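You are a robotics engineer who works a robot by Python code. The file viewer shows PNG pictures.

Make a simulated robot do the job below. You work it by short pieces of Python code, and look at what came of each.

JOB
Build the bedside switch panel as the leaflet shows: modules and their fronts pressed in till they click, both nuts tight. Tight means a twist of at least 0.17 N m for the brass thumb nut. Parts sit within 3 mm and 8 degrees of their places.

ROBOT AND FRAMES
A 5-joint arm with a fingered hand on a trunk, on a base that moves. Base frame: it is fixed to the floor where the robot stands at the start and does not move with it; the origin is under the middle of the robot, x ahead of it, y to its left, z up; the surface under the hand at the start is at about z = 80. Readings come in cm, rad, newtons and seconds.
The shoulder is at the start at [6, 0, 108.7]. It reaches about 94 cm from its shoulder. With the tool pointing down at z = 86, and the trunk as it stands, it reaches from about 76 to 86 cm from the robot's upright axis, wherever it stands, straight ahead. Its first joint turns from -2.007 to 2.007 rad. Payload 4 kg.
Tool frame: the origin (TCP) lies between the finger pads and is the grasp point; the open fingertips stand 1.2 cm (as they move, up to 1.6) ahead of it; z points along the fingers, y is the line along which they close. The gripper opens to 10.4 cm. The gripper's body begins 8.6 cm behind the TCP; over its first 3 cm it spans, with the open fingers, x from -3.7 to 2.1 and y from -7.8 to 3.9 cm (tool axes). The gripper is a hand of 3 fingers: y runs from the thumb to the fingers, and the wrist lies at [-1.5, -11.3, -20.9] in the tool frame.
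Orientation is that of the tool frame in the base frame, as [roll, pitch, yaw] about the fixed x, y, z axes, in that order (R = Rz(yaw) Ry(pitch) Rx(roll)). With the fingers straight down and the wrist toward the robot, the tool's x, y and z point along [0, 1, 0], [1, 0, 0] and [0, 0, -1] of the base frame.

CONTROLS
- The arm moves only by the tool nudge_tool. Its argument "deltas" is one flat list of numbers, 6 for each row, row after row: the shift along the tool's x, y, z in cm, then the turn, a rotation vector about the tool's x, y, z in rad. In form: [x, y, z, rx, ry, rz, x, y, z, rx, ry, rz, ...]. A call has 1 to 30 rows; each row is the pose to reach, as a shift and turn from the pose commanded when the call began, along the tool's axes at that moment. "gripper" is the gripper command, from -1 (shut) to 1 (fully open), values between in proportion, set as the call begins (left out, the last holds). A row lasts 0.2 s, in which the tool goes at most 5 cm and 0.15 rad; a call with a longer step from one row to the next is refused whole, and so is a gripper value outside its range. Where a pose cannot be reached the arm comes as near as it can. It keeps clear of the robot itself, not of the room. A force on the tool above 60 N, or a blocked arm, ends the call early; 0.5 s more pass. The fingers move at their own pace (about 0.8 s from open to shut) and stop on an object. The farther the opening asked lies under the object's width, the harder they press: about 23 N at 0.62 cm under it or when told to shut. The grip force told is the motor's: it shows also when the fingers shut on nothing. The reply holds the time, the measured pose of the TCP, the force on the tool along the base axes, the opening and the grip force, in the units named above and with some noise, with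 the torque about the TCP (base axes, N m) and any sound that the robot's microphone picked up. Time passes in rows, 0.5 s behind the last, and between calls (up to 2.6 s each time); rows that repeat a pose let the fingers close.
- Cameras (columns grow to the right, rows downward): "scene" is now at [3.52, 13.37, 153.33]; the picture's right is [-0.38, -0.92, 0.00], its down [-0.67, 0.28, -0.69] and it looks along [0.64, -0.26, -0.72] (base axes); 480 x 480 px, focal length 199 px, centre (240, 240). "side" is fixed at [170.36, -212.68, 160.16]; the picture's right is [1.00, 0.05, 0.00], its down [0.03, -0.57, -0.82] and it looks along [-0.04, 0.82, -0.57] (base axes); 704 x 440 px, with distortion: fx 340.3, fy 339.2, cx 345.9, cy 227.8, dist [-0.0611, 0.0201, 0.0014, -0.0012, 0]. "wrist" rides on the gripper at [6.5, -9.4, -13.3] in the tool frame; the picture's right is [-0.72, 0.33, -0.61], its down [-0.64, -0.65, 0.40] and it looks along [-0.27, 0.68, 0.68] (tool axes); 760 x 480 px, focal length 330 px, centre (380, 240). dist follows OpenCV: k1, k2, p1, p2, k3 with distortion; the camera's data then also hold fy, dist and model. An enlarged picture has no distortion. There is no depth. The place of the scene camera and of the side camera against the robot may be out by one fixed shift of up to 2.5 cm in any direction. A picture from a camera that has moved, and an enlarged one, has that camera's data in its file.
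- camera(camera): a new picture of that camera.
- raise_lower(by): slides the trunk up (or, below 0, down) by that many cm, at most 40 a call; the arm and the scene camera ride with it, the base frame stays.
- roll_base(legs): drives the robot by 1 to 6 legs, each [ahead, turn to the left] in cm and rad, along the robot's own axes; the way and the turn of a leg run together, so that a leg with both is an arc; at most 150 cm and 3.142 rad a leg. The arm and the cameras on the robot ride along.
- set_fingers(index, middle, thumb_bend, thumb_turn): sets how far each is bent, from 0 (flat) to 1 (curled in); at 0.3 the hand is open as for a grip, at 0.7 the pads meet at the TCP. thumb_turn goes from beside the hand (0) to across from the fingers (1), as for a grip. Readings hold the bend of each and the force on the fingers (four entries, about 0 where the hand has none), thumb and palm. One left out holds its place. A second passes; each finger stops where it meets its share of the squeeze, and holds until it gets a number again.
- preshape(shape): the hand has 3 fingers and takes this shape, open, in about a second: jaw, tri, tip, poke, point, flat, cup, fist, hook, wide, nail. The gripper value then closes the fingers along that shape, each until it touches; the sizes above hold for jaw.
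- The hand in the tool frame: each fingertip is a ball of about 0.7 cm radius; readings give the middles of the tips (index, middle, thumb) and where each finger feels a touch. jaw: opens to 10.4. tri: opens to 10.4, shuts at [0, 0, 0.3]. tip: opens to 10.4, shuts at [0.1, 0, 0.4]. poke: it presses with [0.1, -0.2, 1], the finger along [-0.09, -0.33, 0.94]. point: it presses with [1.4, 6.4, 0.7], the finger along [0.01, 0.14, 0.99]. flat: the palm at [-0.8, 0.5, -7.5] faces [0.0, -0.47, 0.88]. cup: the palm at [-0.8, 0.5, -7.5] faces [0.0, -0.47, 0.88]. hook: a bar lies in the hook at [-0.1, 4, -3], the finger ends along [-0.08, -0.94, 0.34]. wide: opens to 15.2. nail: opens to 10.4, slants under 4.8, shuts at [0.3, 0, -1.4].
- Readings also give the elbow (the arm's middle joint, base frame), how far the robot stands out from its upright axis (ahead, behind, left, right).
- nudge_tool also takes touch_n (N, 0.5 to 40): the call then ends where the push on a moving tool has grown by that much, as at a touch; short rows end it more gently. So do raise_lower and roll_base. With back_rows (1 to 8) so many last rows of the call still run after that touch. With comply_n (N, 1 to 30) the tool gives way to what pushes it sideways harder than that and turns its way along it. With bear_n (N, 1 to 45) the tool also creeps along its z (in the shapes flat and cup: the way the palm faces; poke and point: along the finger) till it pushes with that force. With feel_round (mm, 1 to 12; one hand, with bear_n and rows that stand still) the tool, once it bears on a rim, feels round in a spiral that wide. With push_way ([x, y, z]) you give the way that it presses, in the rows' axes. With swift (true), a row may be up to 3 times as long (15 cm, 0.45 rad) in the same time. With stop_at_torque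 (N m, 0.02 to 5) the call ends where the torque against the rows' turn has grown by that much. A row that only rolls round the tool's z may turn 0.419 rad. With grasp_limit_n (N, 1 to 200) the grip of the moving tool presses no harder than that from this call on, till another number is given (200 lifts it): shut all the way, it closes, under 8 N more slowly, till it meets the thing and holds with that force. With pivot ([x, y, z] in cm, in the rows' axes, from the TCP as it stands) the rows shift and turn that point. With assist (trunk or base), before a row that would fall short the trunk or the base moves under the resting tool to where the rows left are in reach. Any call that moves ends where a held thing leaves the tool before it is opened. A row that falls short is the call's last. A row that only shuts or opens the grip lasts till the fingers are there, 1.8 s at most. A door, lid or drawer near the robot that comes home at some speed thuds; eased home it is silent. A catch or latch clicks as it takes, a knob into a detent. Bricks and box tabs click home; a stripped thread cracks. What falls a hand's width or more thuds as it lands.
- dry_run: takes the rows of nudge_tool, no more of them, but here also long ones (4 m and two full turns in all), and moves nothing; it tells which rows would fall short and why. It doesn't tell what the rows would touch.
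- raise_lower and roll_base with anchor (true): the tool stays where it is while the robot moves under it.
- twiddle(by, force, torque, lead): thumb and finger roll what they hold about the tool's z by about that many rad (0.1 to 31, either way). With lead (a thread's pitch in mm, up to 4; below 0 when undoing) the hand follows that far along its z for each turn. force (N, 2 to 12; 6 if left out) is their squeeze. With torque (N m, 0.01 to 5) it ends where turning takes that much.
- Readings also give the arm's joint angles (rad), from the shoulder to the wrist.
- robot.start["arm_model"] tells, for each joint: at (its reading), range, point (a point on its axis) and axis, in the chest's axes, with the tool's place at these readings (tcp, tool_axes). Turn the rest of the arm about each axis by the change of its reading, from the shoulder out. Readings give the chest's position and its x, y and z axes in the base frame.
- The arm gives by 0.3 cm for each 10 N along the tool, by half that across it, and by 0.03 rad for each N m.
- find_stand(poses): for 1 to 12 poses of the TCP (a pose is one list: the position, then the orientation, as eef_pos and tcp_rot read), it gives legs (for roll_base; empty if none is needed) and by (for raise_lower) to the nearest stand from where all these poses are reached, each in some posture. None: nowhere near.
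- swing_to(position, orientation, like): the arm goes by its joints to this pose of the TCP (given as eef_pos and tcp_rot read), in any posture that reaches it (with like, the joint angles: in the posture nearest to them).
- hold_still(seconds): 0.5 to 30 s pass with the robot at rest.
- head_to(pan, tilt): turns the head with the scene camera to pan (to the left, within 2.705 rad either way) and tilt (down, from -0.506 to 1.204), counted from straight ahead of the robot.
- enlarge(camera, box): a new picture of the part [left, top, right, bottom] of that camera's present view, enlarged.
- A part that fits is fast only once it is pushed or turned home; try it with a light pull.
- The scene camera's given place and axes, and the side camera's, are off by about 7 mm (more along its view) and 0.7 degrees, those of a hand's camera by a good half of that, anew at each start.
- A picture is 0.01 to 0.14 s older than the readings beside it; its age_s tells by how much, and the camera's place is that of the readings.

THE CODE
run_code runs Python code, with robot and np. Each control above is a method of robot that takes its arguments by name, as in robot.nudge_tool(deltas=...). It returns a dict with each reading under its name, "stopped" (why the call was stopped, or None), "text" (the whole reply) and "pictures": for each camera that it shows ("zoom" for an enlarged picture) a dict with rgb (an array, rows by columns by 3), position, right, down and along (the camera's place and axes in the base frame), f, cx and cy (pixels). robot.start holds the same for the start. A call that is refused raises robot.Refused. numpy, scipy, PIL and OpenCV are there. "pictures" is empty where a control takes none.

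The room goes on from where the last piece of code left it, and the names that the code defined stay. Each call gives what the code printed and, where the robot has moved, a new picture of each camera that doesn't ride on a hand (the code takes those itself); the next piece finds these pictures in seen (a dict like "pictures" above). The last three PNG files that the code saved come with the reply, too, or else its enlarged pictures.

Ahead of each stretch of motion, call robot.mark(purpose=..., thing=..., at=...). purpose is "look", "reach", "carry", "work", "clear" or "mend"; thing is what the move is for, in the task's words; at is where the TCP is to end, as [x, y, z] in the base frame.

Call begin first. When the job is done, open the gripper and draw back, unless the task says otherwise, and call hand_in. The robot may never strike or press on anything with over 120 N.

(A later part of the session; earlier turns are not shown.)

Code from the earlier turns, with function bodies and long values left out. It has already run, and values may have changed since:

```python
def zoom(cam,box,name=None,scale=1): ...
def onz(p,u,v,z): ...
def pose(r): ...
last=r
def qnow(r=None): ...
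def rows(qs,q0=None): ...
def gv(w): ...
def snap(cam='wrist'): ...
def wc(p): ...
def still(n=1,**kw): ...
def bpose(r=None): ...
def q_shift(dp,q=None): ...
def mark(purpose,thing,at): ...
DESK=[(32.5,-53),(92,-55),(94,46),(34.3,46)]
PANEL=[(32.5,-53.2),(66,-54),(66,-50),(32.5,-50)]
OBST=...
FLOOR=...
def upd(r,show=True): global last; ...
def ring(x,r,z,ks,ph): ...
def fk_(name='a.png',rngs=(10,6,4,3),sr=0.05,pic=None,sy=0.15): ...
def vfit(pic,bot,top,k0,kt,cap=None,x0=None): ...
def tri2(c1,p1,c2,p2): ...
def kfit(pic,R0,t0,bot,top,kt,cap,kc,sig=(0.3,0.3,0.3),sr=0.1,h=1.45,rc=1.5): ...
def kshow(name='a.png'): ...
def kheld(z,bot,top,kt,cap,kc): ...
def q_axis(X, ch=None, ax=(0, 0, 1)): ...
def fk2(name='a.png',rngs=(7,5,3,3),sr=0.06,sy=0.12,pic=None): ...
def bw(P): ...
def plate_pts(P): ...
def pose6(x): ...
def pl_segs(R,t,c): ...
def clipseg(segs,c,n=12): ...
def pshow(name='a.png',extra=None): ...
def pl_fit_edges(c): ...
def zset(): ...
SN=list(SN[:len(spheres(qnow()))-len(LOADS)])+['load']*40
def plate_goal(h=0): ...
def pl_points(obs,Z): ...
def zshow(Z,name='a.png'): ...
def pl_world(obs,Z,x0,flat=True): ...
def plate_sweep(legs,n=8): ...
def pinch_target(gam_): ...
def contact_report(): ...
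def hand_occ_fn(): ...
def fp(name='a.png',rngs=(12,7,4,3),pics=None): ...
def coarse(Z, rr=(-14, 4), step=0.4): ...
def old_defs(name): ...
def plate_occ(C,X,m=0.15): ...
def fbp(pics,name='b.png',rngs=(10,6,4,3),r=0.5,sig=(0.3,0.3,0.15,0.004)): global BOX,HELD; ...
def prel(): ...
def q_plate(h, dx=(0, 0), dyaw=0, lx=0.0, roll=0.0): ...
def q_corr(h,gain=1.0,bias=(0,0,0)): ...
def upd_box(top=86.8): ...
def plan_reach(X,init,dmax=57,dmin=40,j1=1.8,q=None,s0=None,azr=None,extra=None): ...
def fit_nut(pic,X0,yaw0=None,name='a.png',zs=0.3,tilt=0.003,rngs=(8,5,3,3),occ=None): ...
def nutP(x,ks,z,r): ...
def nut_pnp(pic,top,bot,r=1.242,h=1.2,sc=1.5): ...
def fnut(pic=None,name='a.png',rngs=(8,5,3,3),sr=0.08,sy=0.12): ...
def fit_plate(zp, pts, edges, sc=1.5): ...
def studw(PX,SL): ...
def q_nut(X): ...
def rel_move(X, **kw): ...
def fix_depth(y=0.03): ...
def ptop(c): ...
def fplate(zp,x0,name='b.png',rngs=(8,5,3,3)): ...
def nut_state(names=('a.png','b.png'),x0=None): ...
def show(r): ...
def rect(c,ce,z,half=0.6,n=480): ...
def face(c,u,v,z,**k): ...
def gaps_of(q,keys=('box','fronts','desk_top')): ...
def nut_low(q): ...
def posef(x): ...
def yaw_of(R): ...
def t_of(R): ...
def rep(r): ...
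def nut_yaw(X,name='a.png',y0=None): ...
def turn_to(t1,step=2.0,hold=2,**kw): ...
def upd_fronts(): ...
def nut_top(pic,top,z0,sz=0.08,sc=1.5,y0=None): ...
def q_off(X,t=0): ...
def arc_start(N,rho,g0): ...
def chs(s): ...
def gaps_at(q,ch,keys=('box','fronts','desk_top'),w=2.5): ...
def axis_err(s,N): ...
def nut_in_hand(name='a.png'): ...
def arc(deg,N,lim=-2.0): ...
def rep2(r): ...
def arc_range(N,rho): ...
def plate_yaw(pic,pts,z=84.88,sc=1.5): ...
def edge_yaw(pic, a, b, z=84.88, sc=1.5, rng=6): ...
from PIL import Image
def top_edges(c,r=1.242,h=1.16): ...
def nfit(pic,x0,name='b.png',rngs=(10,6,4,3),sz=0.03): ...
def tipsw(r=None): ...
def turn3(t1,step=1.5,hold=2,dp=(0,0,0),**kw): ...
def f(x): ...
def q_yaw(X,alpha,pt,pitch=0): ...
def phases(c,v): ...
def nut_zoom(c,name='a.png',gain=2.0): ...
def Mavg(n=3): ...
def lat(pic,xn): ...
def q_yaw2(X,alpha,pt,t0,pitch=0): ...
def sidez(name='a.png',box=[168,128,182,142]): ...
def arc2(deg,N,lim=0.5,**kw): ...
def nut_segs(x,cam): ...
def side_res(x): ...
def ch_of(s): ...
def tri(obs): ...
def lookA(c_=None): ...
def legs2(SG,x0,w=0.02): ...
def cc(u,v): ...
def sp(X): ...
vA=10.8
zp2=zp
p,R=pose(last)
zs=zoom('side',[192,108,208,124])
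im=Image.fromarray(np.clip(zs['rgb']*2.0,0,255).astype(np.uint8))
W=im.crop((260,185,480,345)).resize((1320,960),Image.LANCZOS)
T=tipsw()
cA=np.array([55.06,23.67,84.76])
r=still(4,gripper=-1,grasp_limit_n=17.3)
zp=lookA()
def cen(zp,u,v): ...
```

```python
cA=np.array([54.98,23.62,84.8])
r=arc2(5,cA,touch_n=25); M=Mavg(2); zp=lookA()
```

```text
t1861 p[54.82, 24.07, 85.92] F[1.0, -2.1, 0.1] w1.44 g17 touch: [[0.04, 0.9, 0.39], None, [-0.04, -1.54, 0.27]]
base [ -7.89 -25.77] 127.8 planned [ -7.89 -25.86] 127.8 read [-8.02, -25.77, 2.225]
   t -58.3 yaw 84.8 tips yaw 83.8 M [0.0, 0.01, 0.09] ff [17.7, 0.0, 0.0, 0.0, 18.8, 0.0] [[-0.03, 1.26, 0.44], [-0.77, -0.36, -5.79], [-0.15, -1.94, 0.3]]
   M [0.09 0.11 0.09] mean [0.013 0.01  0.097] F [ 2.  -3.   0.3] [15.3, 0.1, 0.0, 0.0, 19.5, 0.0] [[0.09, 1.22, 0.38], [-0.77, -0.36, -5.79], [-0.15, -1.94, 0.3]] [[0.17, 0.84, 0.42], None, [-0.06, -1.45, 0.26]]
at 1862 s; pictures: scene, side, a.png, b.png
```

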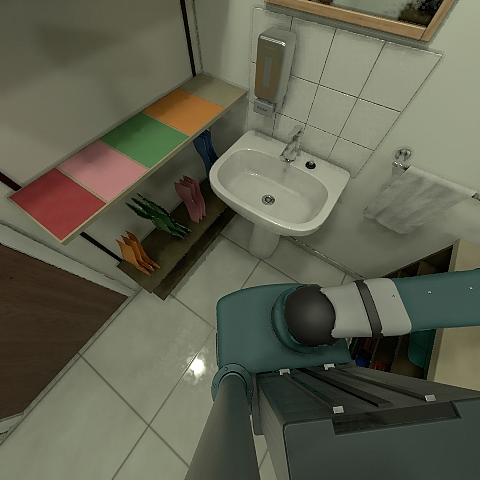

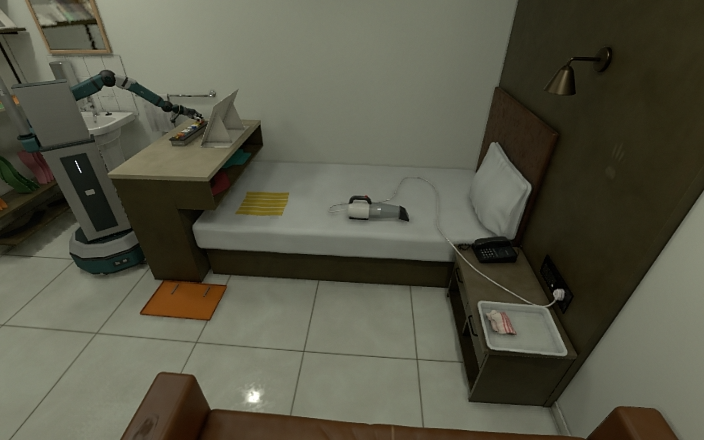

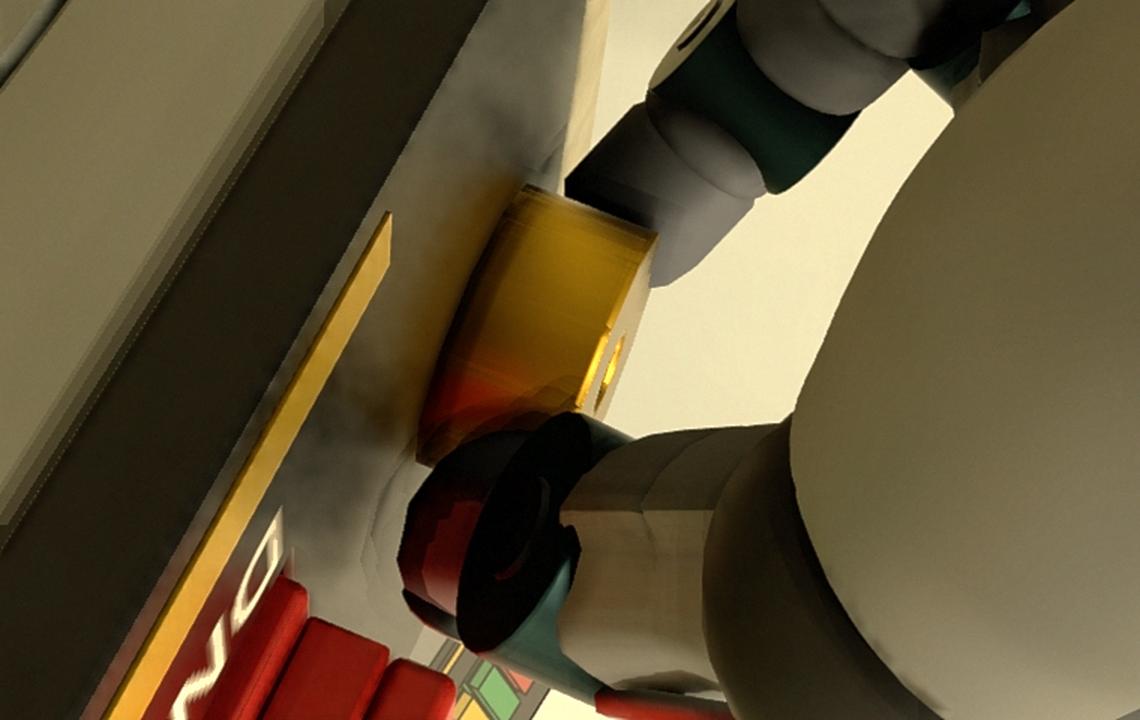

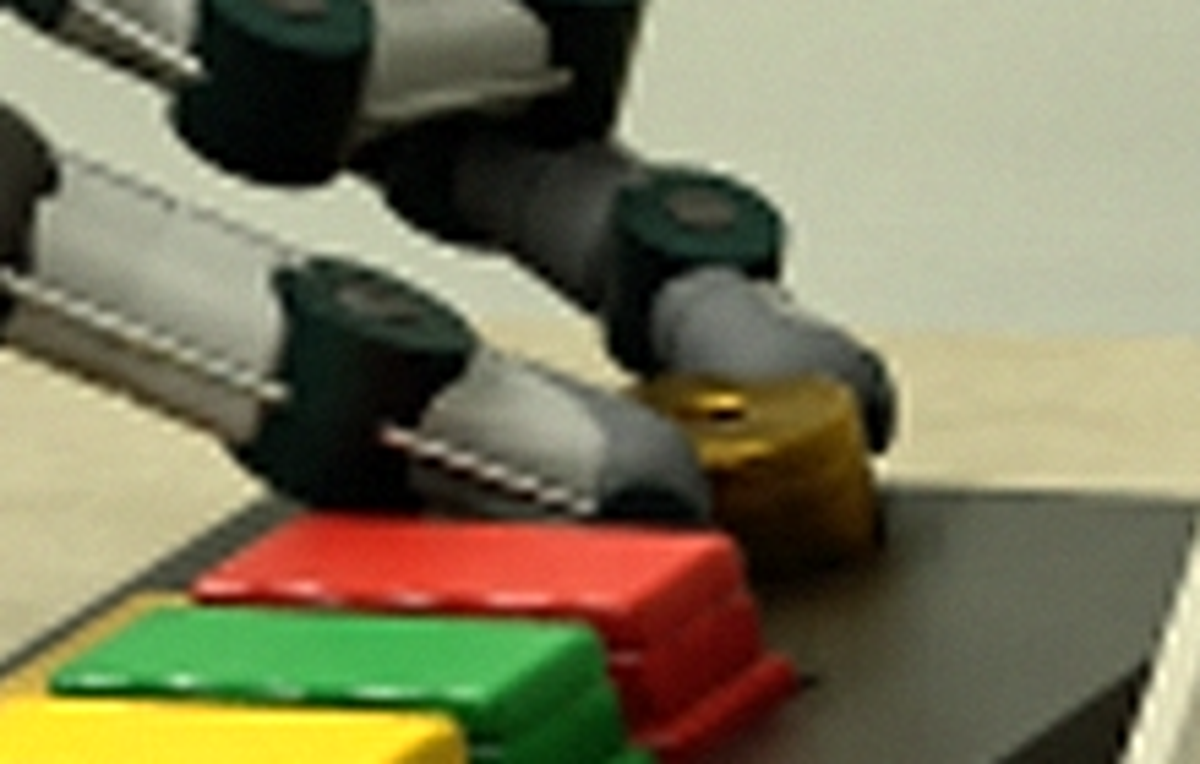

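```python
def cor(N,F,deg,k=0.03):
    # an arc centre that also eases the sideways push
    s=bpose(); h=np.array([np.cos(s[2]),np.sin(s[2])]); u=np.array([np.sin(s[2]),-np.cos(s[2])]); return np.r_[N[:2]+u*k*(np.array(F[:2])@h)/np.radians(deg),N[2]]
N=cor(cA,last['mean force'],4); print(N)
r=arc2(4,N,touch_n=25); M=Mavg(2); zp=lookA()
```

```text
[53.585 22.536 84.8  ]
t1864 p[54.94, 24.07, 86.02] F[-0.4, -0.7, 2.7] w1.58 g17 touch: [[0.34, 0.81, 0.38], None, [0.12, -1.45, 0.28]]
base [-11.1  -21.46] 123.7 planned [-11.09 -21.4 ] 123.8 read [-10.95, -21.83, 2.157]
   t -58.4 yaw 80.7 tips yaw 82.3 M [0.07, -0.01, 0.17] ff [18.0, 0.1, 0.0, 0.0, 18.4, 0.0] [[0.28, 1.2, 0.41], [-0.77, -0.36, -5.79], [-0.06, -1.97, 0.3]]
   M [0.17 0.17 0.22] mean [ 0.007 -0.01   0.187] F [ 1.8 -3.7  1.7] [16.2, 0.0, 0.1, 0.1, 20.6, 0.0] [[0.16, 1.28, 0.29], [-0.77, -0.36, -5.79], [0.04, -2.07, 0.31]] [[-0.01, 0.85, 0.42], None, [0.12, -1.64, 0.22]]
at 1865 s; pictures: scene, side, a.png, b.png
```

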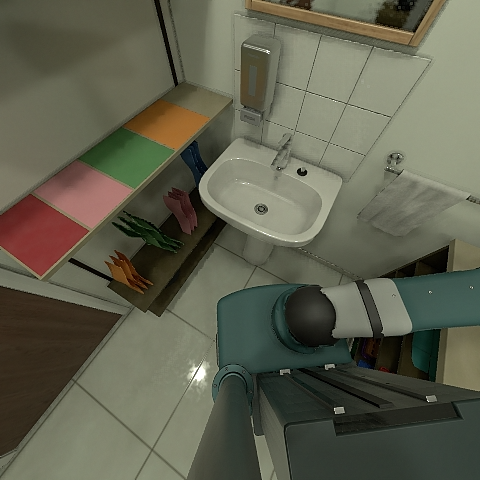

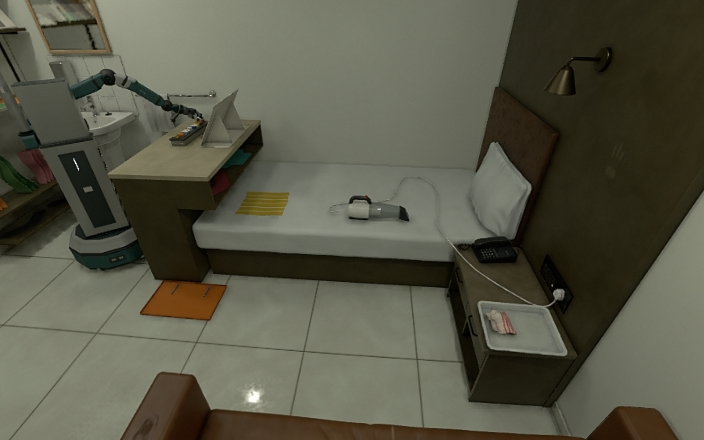

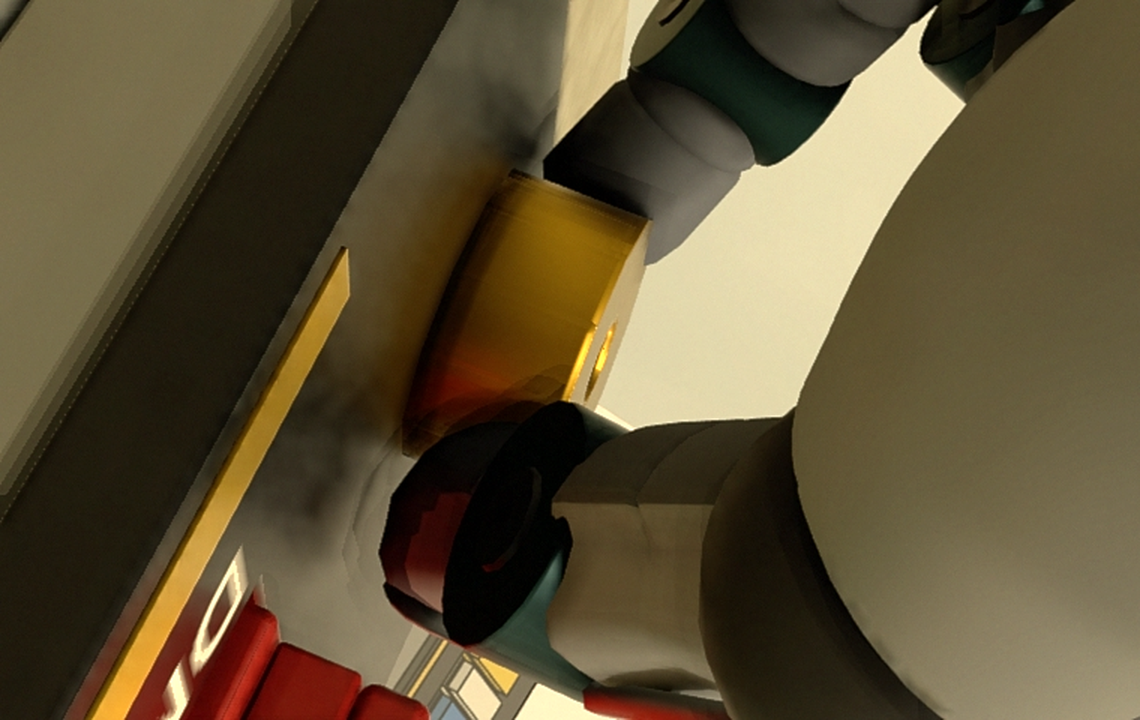

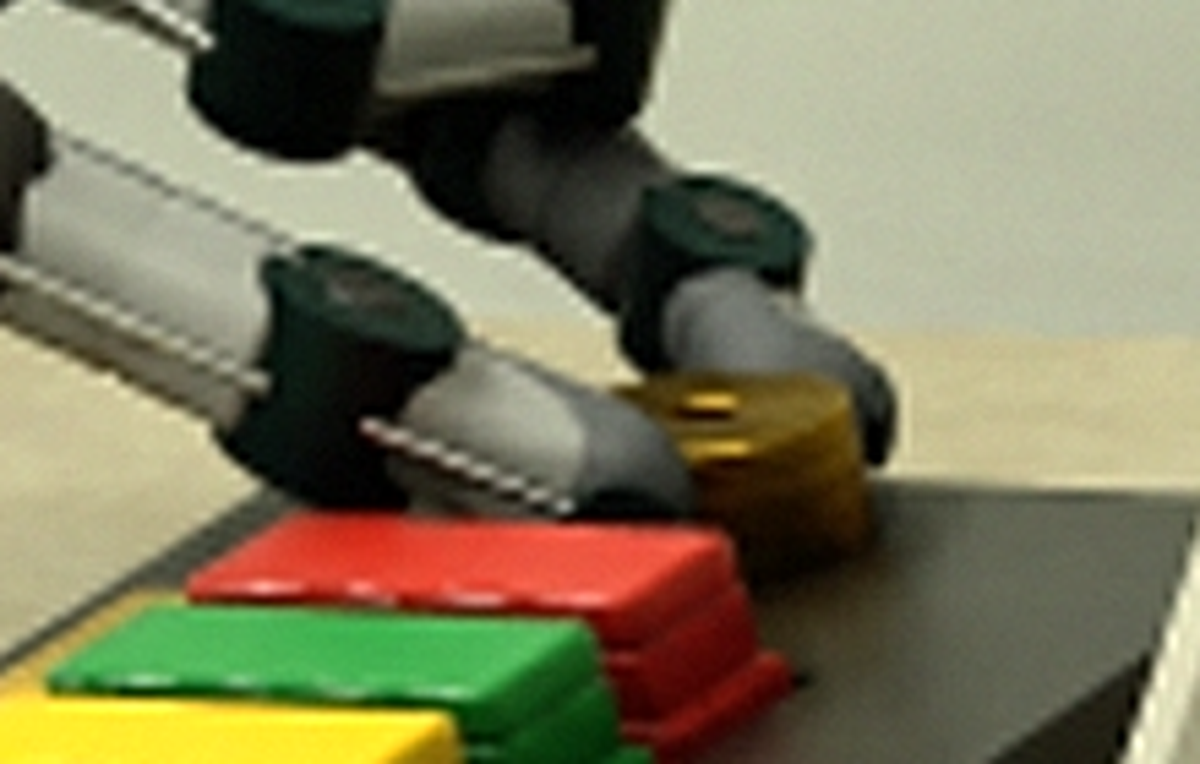

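```python
N=cor(cA,last['mean force'],2.5,k=0.02); print(N)
r=arc2(2.5,N,touch_n=25); M=Mavg(4); zp=lookA()
```

```text
[52.916 22.241 84.8  ]
t1866 p[54.85, 24.14, 85.91] F[-1.1, -2.3, 1.1] w1.47 g17 touch: [[0.09, 0.73, 0.41], None, [0.14, -1.61, 0.32]]
base [-12.92 -18.63] 121.2 planned [-12.86 -18.75] 121.2 read [-12.93, -18.59, 2.111]
   t -58.2 yaw 78.6 tips yaw 79.7 M [-0.08, 0.02, 0.26] ff [17.5, 0.1, 0.0, 0.1, 19.6, 0.1] [[0.13, 1.14, 0.41], [-0.77, -0.36, -5.79], [0.01, -2.04, 0.41]]
   M [0.26 0.22 0.25 0.21 0.27] mean [-0.06   0.016  0.242] F [ 1.6 -4.9  0.5] [15.8, 0.0, 0.0, 0.0, 21.2, 0.1] [[0.13, 1.14, 0.41], [-0.77, -0.36, -5.79], [0.01, -2.04, 0.41]] [[0.13, 0.75, 0.46], None, [0.12, -1.65, 0.25]]
at 1868 s; pictures: scene, side, a.png, b.png
```

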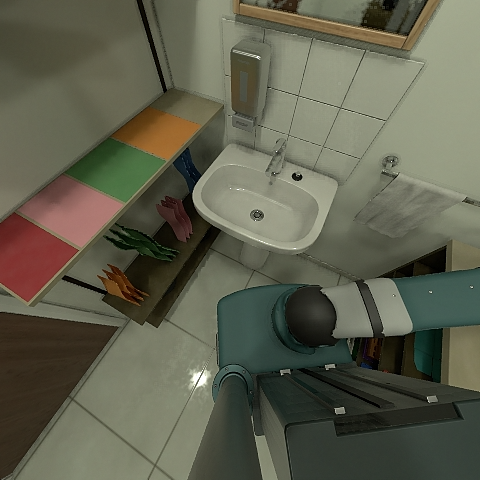

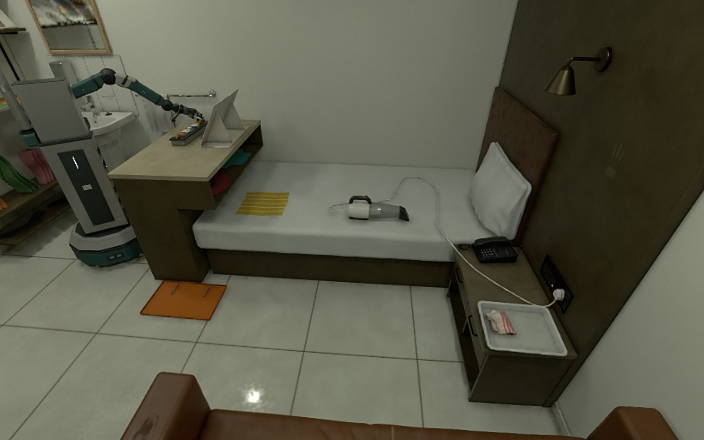

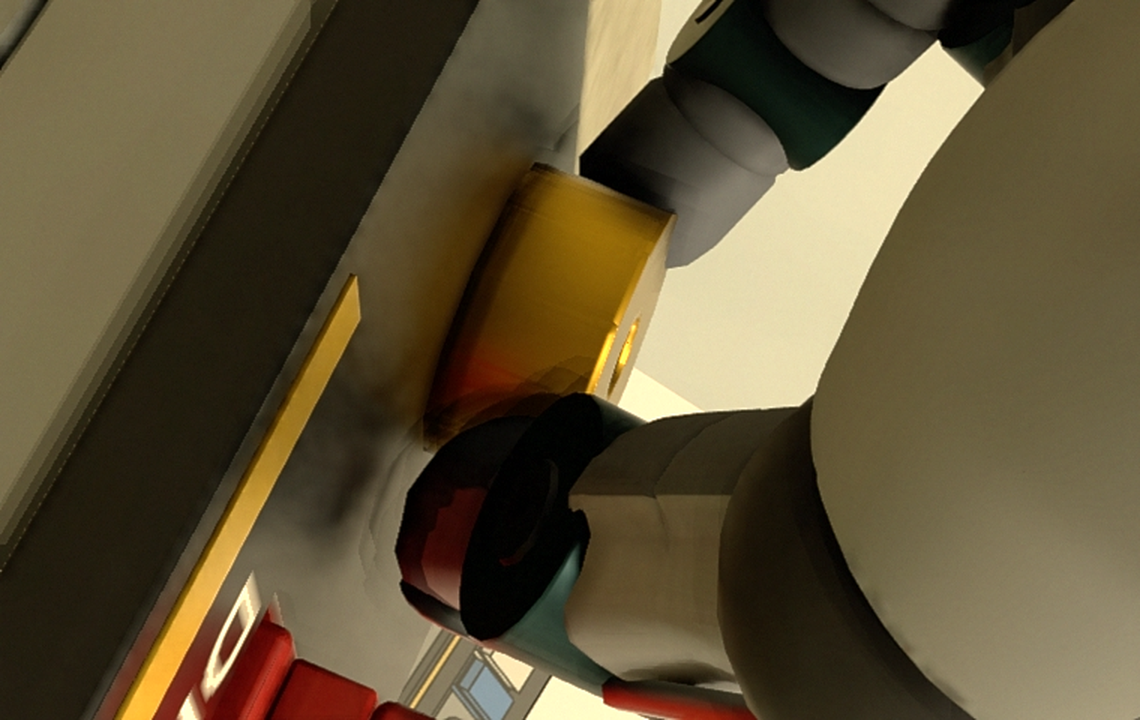

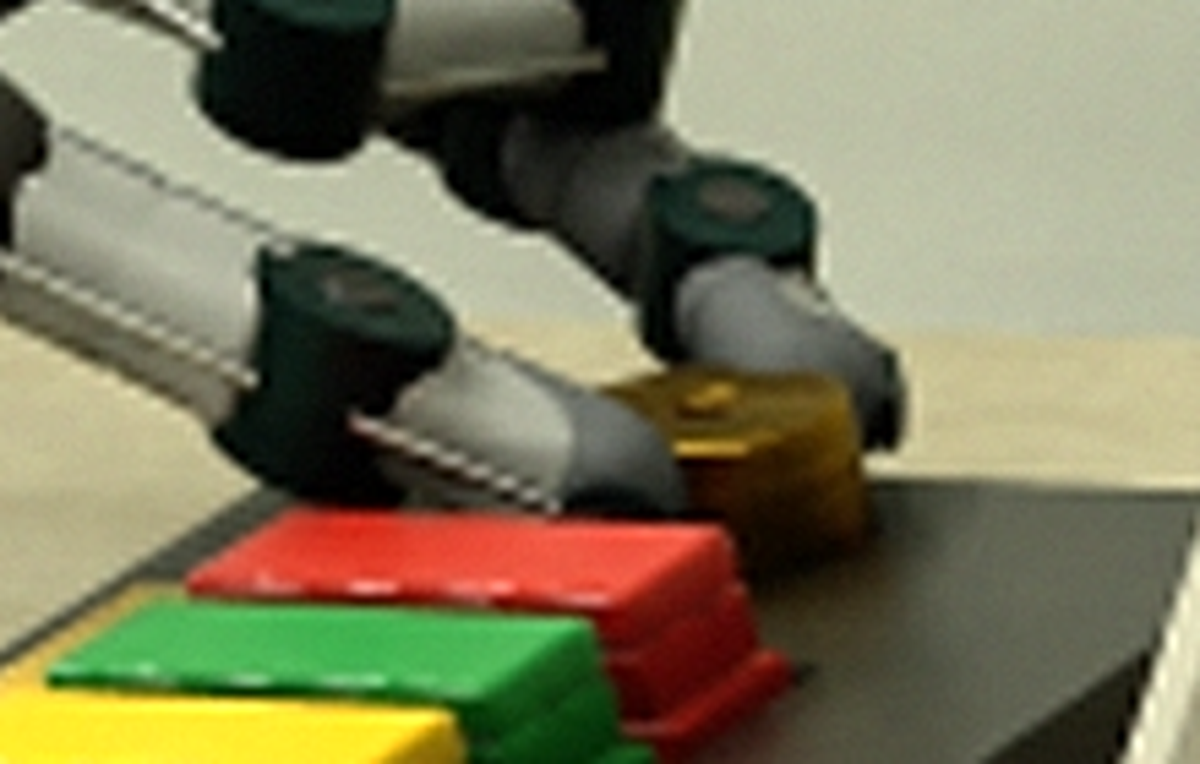

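```python
mark('clear','brass thumb nut',np.r_[cA[:2],89.5])
q0=qnow(); path=[q0,q0,q0,q_shift([0,0,0.3]),q_shift([0,0,1.2]),q_shift([-0.2,0,2.6]),q_shift([-0.5,0,3.8]),q_shift([-0.7,0,4.4])]
assert 'every row is in reach' in robot.dry_run(deltas=rows(path))['text']
r=upd(robot.nudge_tool(deltas=rows(path),gripper=gv(3.0))); rep(r); zp=lookA()
```

```text
t1872 p[54.34, 24.24, 90.29] F[0.3, 0.4, -0.1] w3.11 g0
   t -58.2 yaw 78.8 tips yaw 76.3 M [-0.02, 0.03, -0.01] ff [0.0, 0.0, 0.0, 0.1, 0.0, 0.0] [[0.04, 2.16, 0.49], [-0.84, -0.34, -4.66], [0.14, -2.29, 0.32]]
at 1872 s; pictures: scene, side, a.png, b.png
```

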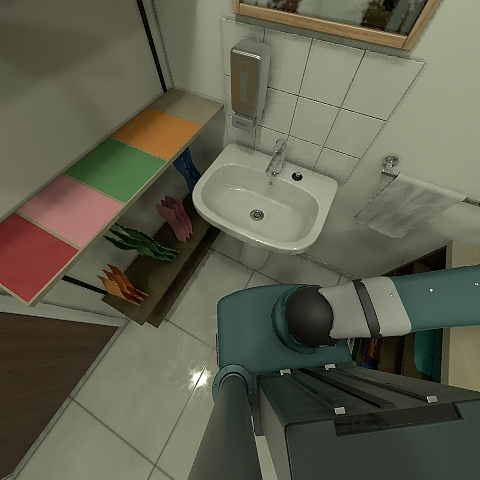

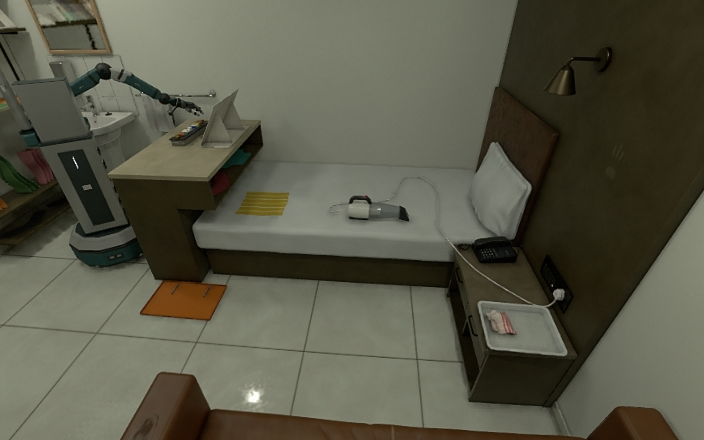

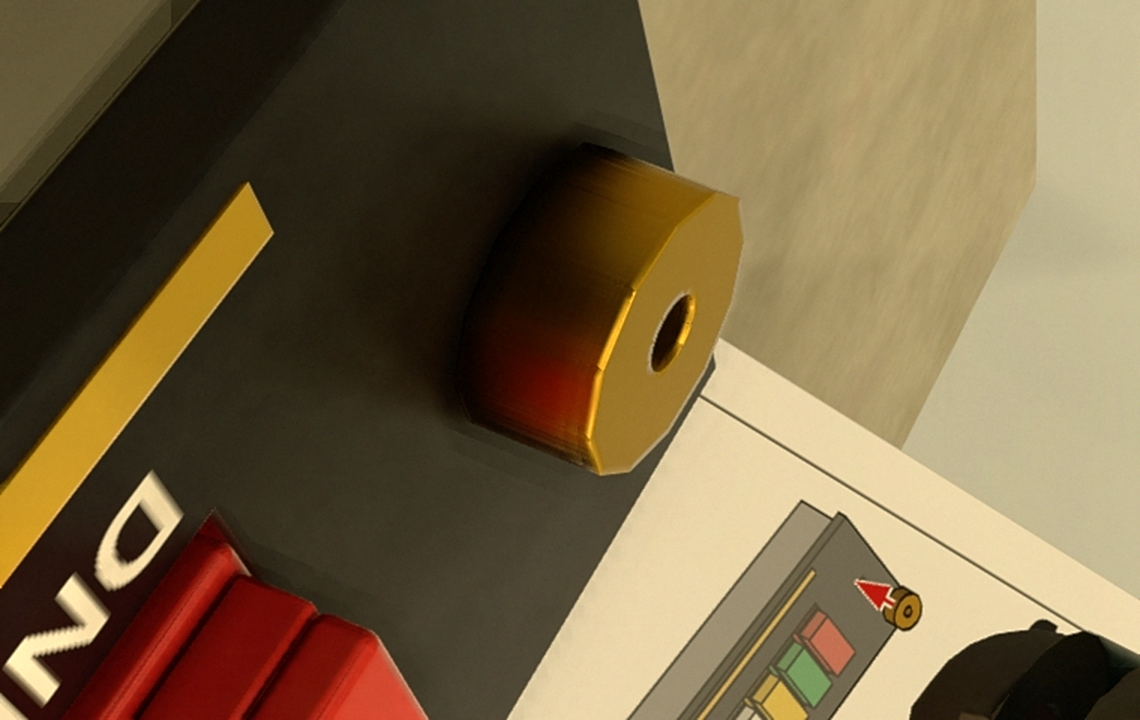

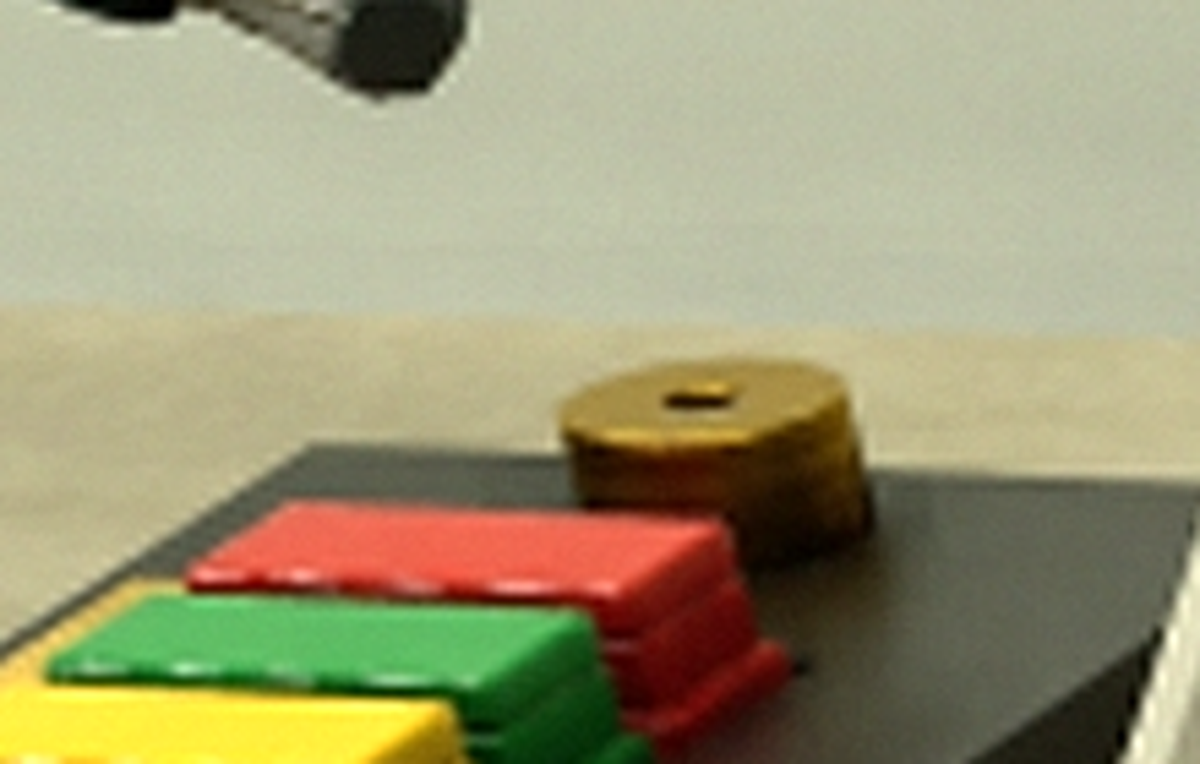

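```python
top={0:(716,193),-1:(677,228),-2:(634,292),-3:(601,369),-4:(590,437),-5:(601,474),-6:(629,470),1:(738,198),2:(743,240)}
xa=nut_top(zp,top,84.8,sz=0.1); print(np.degrees(xa[3])%30)
print('plate edge',edge_yaw(zp,(640,5),(673,165),z=xa[2]), edge_yaw(zp,(690,410),(520,700),z=xa[2]))
f=snap('wrist'); Image.fromarray(np.clip(f['rgb']*1.5,0,255).astype(np.uint8)).resize((1520,960),Image.LANCZOS).save('a.png')
zs=zoom('side',[160,100,220,160]); Image.fromarray(np.clip(zs['rgb']*1.6,0,255).astype(np.uint8)).resize((1408,880),Image.LANCZOS).save('b.png')
zs=zoom('side',[100,150,260,330]); Image.fromarray(np.clip(zs['rgb']*1.6,0,255).astype(np.uint8)).resize((1408,880),Image.LANCZOS).save('c.png')
```

```text
nut [55.057 24.08  84.751] vertex 0 at 130.0 res 0.63
10.033277971416908
plate edge -4.187828078473544 -3.452420672454693
at 1872 s; pictures: a.png, b.png, c.png
```

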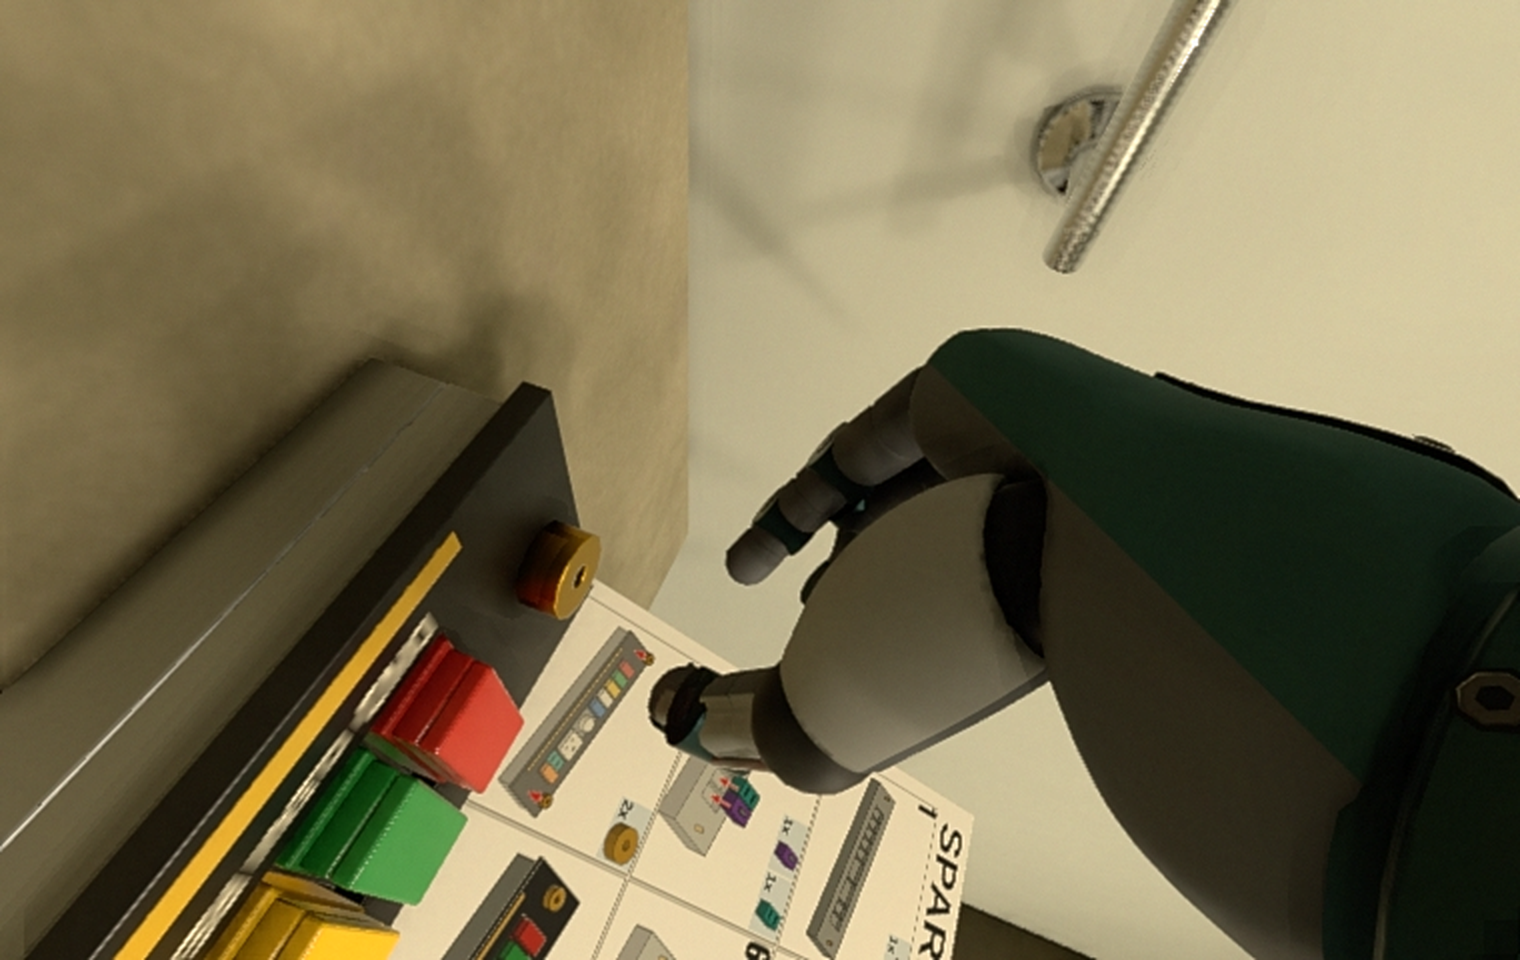

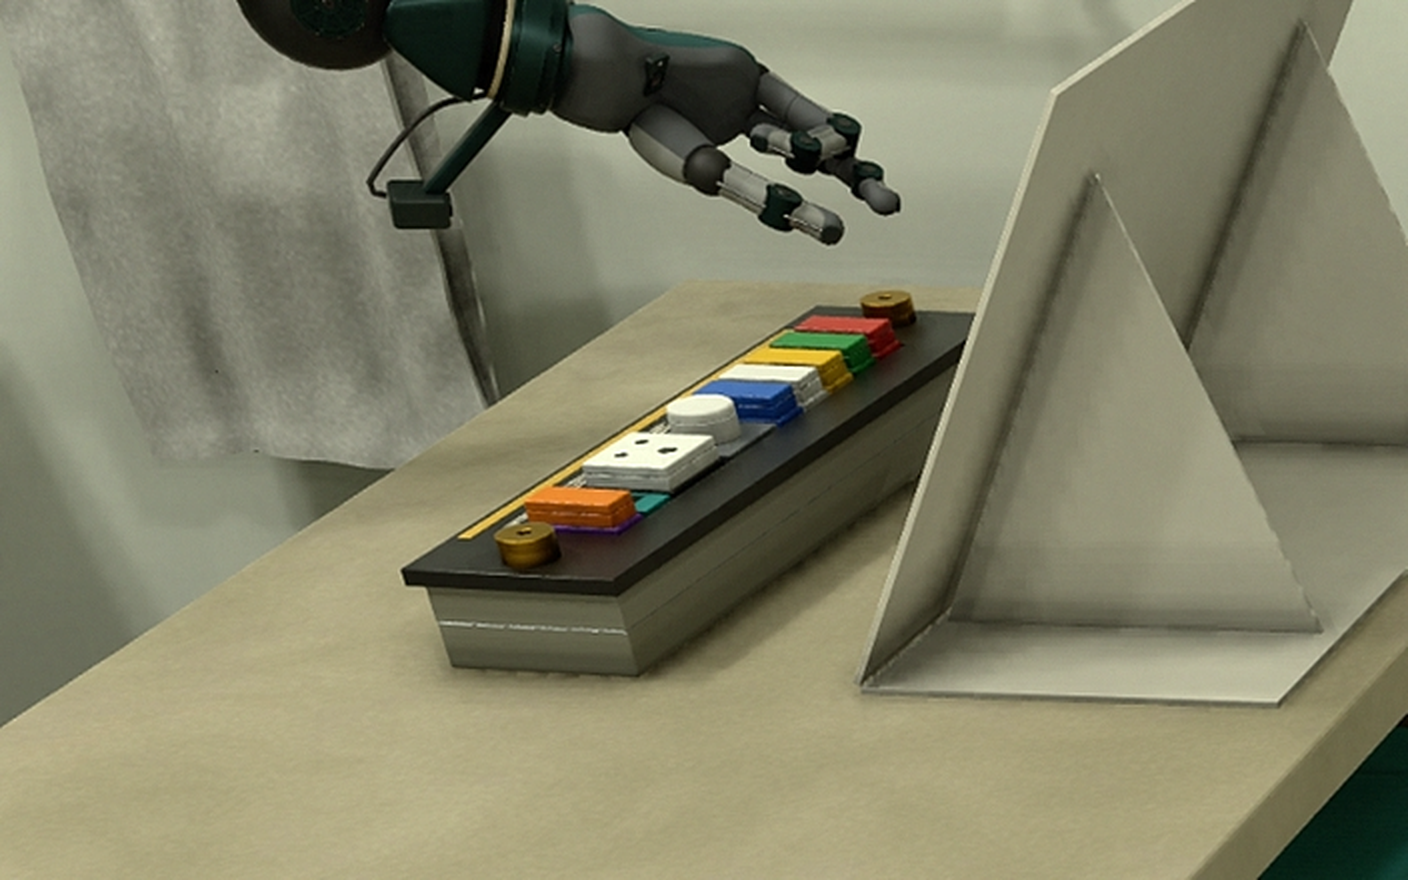

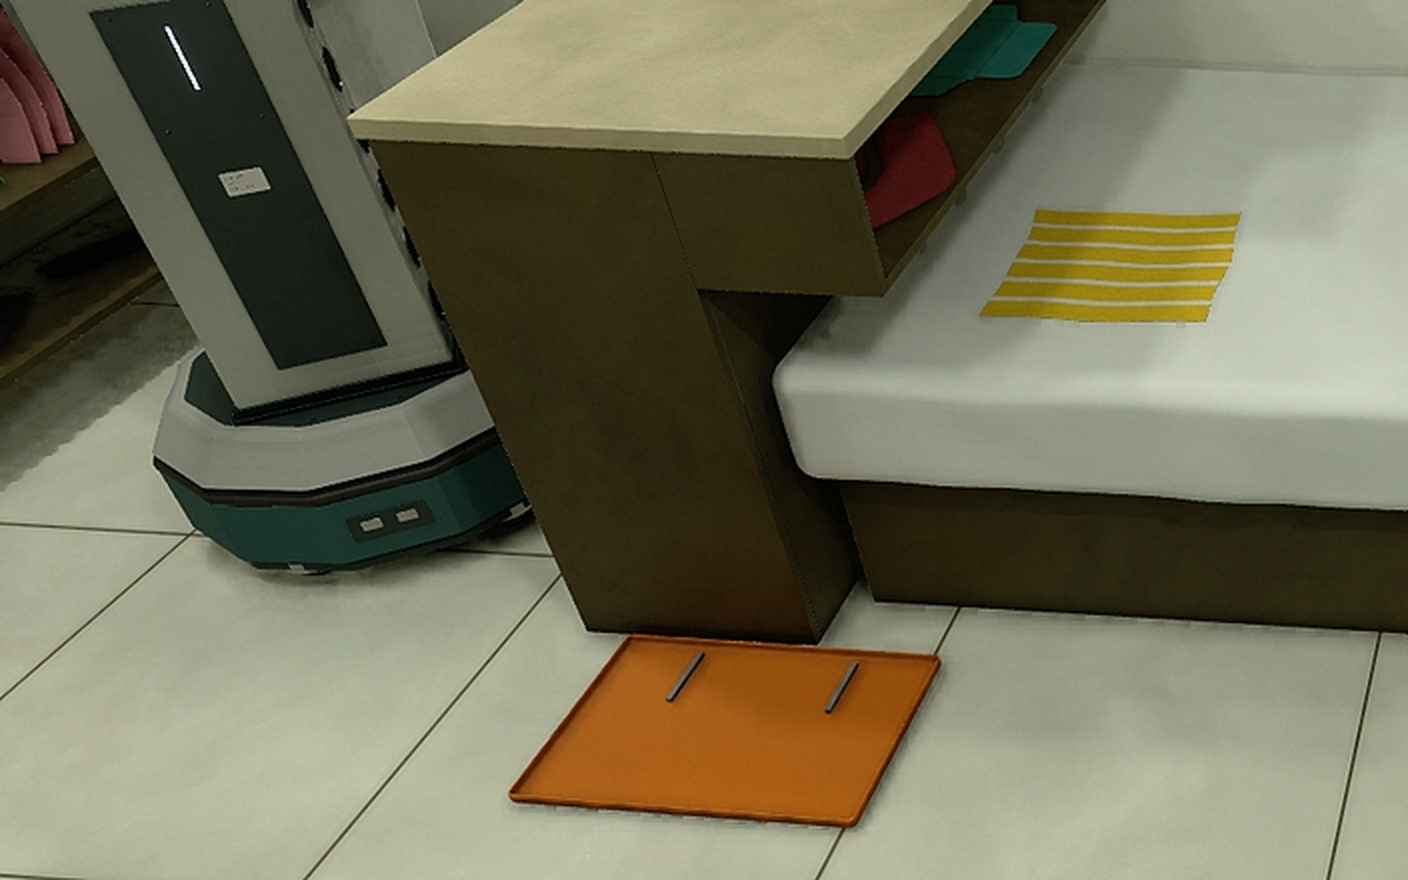

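```python
for k,v in OBST.items(): print(k,np.round(v[0],1).tolist(),v[1],v[2])
print('DESK',np.round(DESK,1).tolist(),'PANEL',np.round(PANEL,1).tolist(),'FLOOR',FLOOR)
print(robot.start['arm_model']); print(SN)
for n,b in (('a.png',[132,300,162,322]),('b.png',[192,300,222,324]),('c.png',[180,274,232,296])):
    zs=zoom('side',b); Image.fromarray(np.clip(zs['rgb']*1.6,0,255).astype(np.uint8)).resize((1408,880),Image.LANCZOS).save(n)
```

```text
desk_top [[30.8, -52.2], [91.0, -54.6], [93.0, 44.0], [33.4, 46.0]] 76 80
desk_body [[31.9, -52.0], [65.4, -52.8], [67.0, 45.0], [34.3, 46.0]] 0 77
desk_shelf [[65, -54], [91, -55], [93, 44], [67, 45]] 60 77
bed [[66, -46], [232, -52], [235, 45], [69, 50]] 0 48
night [[224, -127], [268, -127], [268, -48], [226, -48]] 0 75
sofa [[103.5, -240.0], [262.0, -245.0], [262.0, -160.0], [106.0, -152.8]] 0 60.5
chest [[-56.0, -232.0], [84.0, -236.0], [83.5, -185.2], [-55.0, -181.4]] 7.0 105
bin [[-95, -215], [-66, -215], [-66, -186], [-95, -186]] 0 30
wallW [[-130, -250], [-102, -250], [-95, 60], [-130, 60]] 0 250
wallS [[-130, -260], [280, -260], [280, -236], [-130, -226]] 0 250
wallE [[262, -260], [290, -260], [290, 60], [266, 60]] 0 250
wallN [[-130, 54], [280, 42], [280, 80], [-130, 80]] 0 250
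shelves [[-100, -44], [-72, -44], [-70, 55], [-100, 55]] 0 200
sink [[-70.0, 8.0], [-30.0, 7.0], [-24.0, 8.5], [-19.0, 12.0], [-16.5, 17.0], [-15.0, 22.0], [-15.0, 55.0], [-70.0, 55.0]] 62 86
ped [[-56.0, 27.0], [-43.0, 24.0], [-36.0, 26.0], [-32.5, 29.5], [-31.5, 36.0], [-31.5, 55.0], [-56.0, 55.0]] 0 65
tap [[-70, 34], [-16, 46], [-16, 55], [-70, 55]] 86 200
towel [[-5, 43], [60, 43], [60, 55], [-5, 55]] 62 101
leaf1 [[67.0, -14.0], [88.0, -14.0], [88.0, 31.0], [69.5, 31.0]] 80 86
leaf2 [[70.0, -14.0], [88.0, -14.0], [88.0, 31.0], [72.5, 31.0]] 86 96
leaf3 [[75.0, -14.0], [88.0, -14.0], [88.0, 31.0], [77.5, 31.0]] 96 108
box [[60.3, 25.5], [50.1, 26.3], [47.0, -12.2], [57.2, -13.0]] 80 84.8
tray [[37.5, -82.3], [83.3, -84.2], [84.5, -55.2], [38.7, -53.3]] 0 1.3
plinth [[-55.0, -230.0], [82.0, -234.0], [82.0, -187.4], [-54.0, -183.8]] 0 7.5
sofaback [[104, -240], [262, -245], [262, -205], [105, -200]] 0 92
handles [[-50.0, -185.0], [38.0, -186.0], [38.0, -180.0], [-50.0, -177.5]] 15 100
fronts [[57.1, 20.1], [52.4, 20.5], [50.2, -6.8], [54.9, -7.2]] 80 86.6
DESK [[32.5, -53.0], [92.0, -55.0], [94.0, 46.0], [34.3, 46.0]] PANEL [[32.5, -53.2], [66.0, -54.0], [66.0, -50.0], [32.5, -50.0]] FLOOR {}
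{'at': [-0.0007, 0.15027, 0.0, 2.08183, 0.0, 0.26372, 0.00052], 'range': [[-1.95477, 1.95477], [-0.31416, 2.70526], [0.0, 0.0], [0.03491, 2.56563], [0.0, 0.0], [-2.00713, 2.00713], [-3.00197, 3.00197]], 'point': [[6.0, -0.01, -9.99], [6.0, -0.01, 0.01], [7.52, -0.01, 10.07], [14.77, 0.0, 33.0], [26.03, 0.0, 28.98], [45.06, 0.02, 14.17], [49.27, 0.02, 8.58]], 'axis': [[0.0, 0.0001, -1.0], [-0.0007, 1.0, 0.0001], [0.0, 0.0, 0.0], [-0.0007, 1.0, 0.0001], [0.0, 0.0, 0.0], [-0.0007, 1.0, 0.0001], [0.6018, 0.0005, -0.7986]], 'slides': [False, False, False, False, False, False, False], 'tcp': [56.4, 1.54, -6.75], 'tool_axes': [[-0.0002, 1.0, 0.0004], [1.0, 0.0002, 0.0], [0.0, 0.0004, -1.0]]}
['up1', 'up2', 'elbow', 'f1', 'f2', 'f3', 'wrist', 'flange', 'palm0', 'palm1', 'palmR', 'palmL', 'thumbbase', 'cam', 'bracket', 'knI', 'knM', 'thumbIP', 'index', 'middle', 'thumb', 'load', 'load', 'load', 'load', 'load', 'load', 'load', 'load', 'load', 'load', 'load', 'load', 'load', 'load', 'load', 'load', 'load', 'load', 'load', 'load', 'load', 'load', 'load', 'load', 'load', 'load', 'load', 'load', 'load', 'load', 'load', 'load', 'load', 'load', 'load', 'load', 'load', 'load', 'load', 'load']
at 1872 s; pictures: a.png, b.png, c.png
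```

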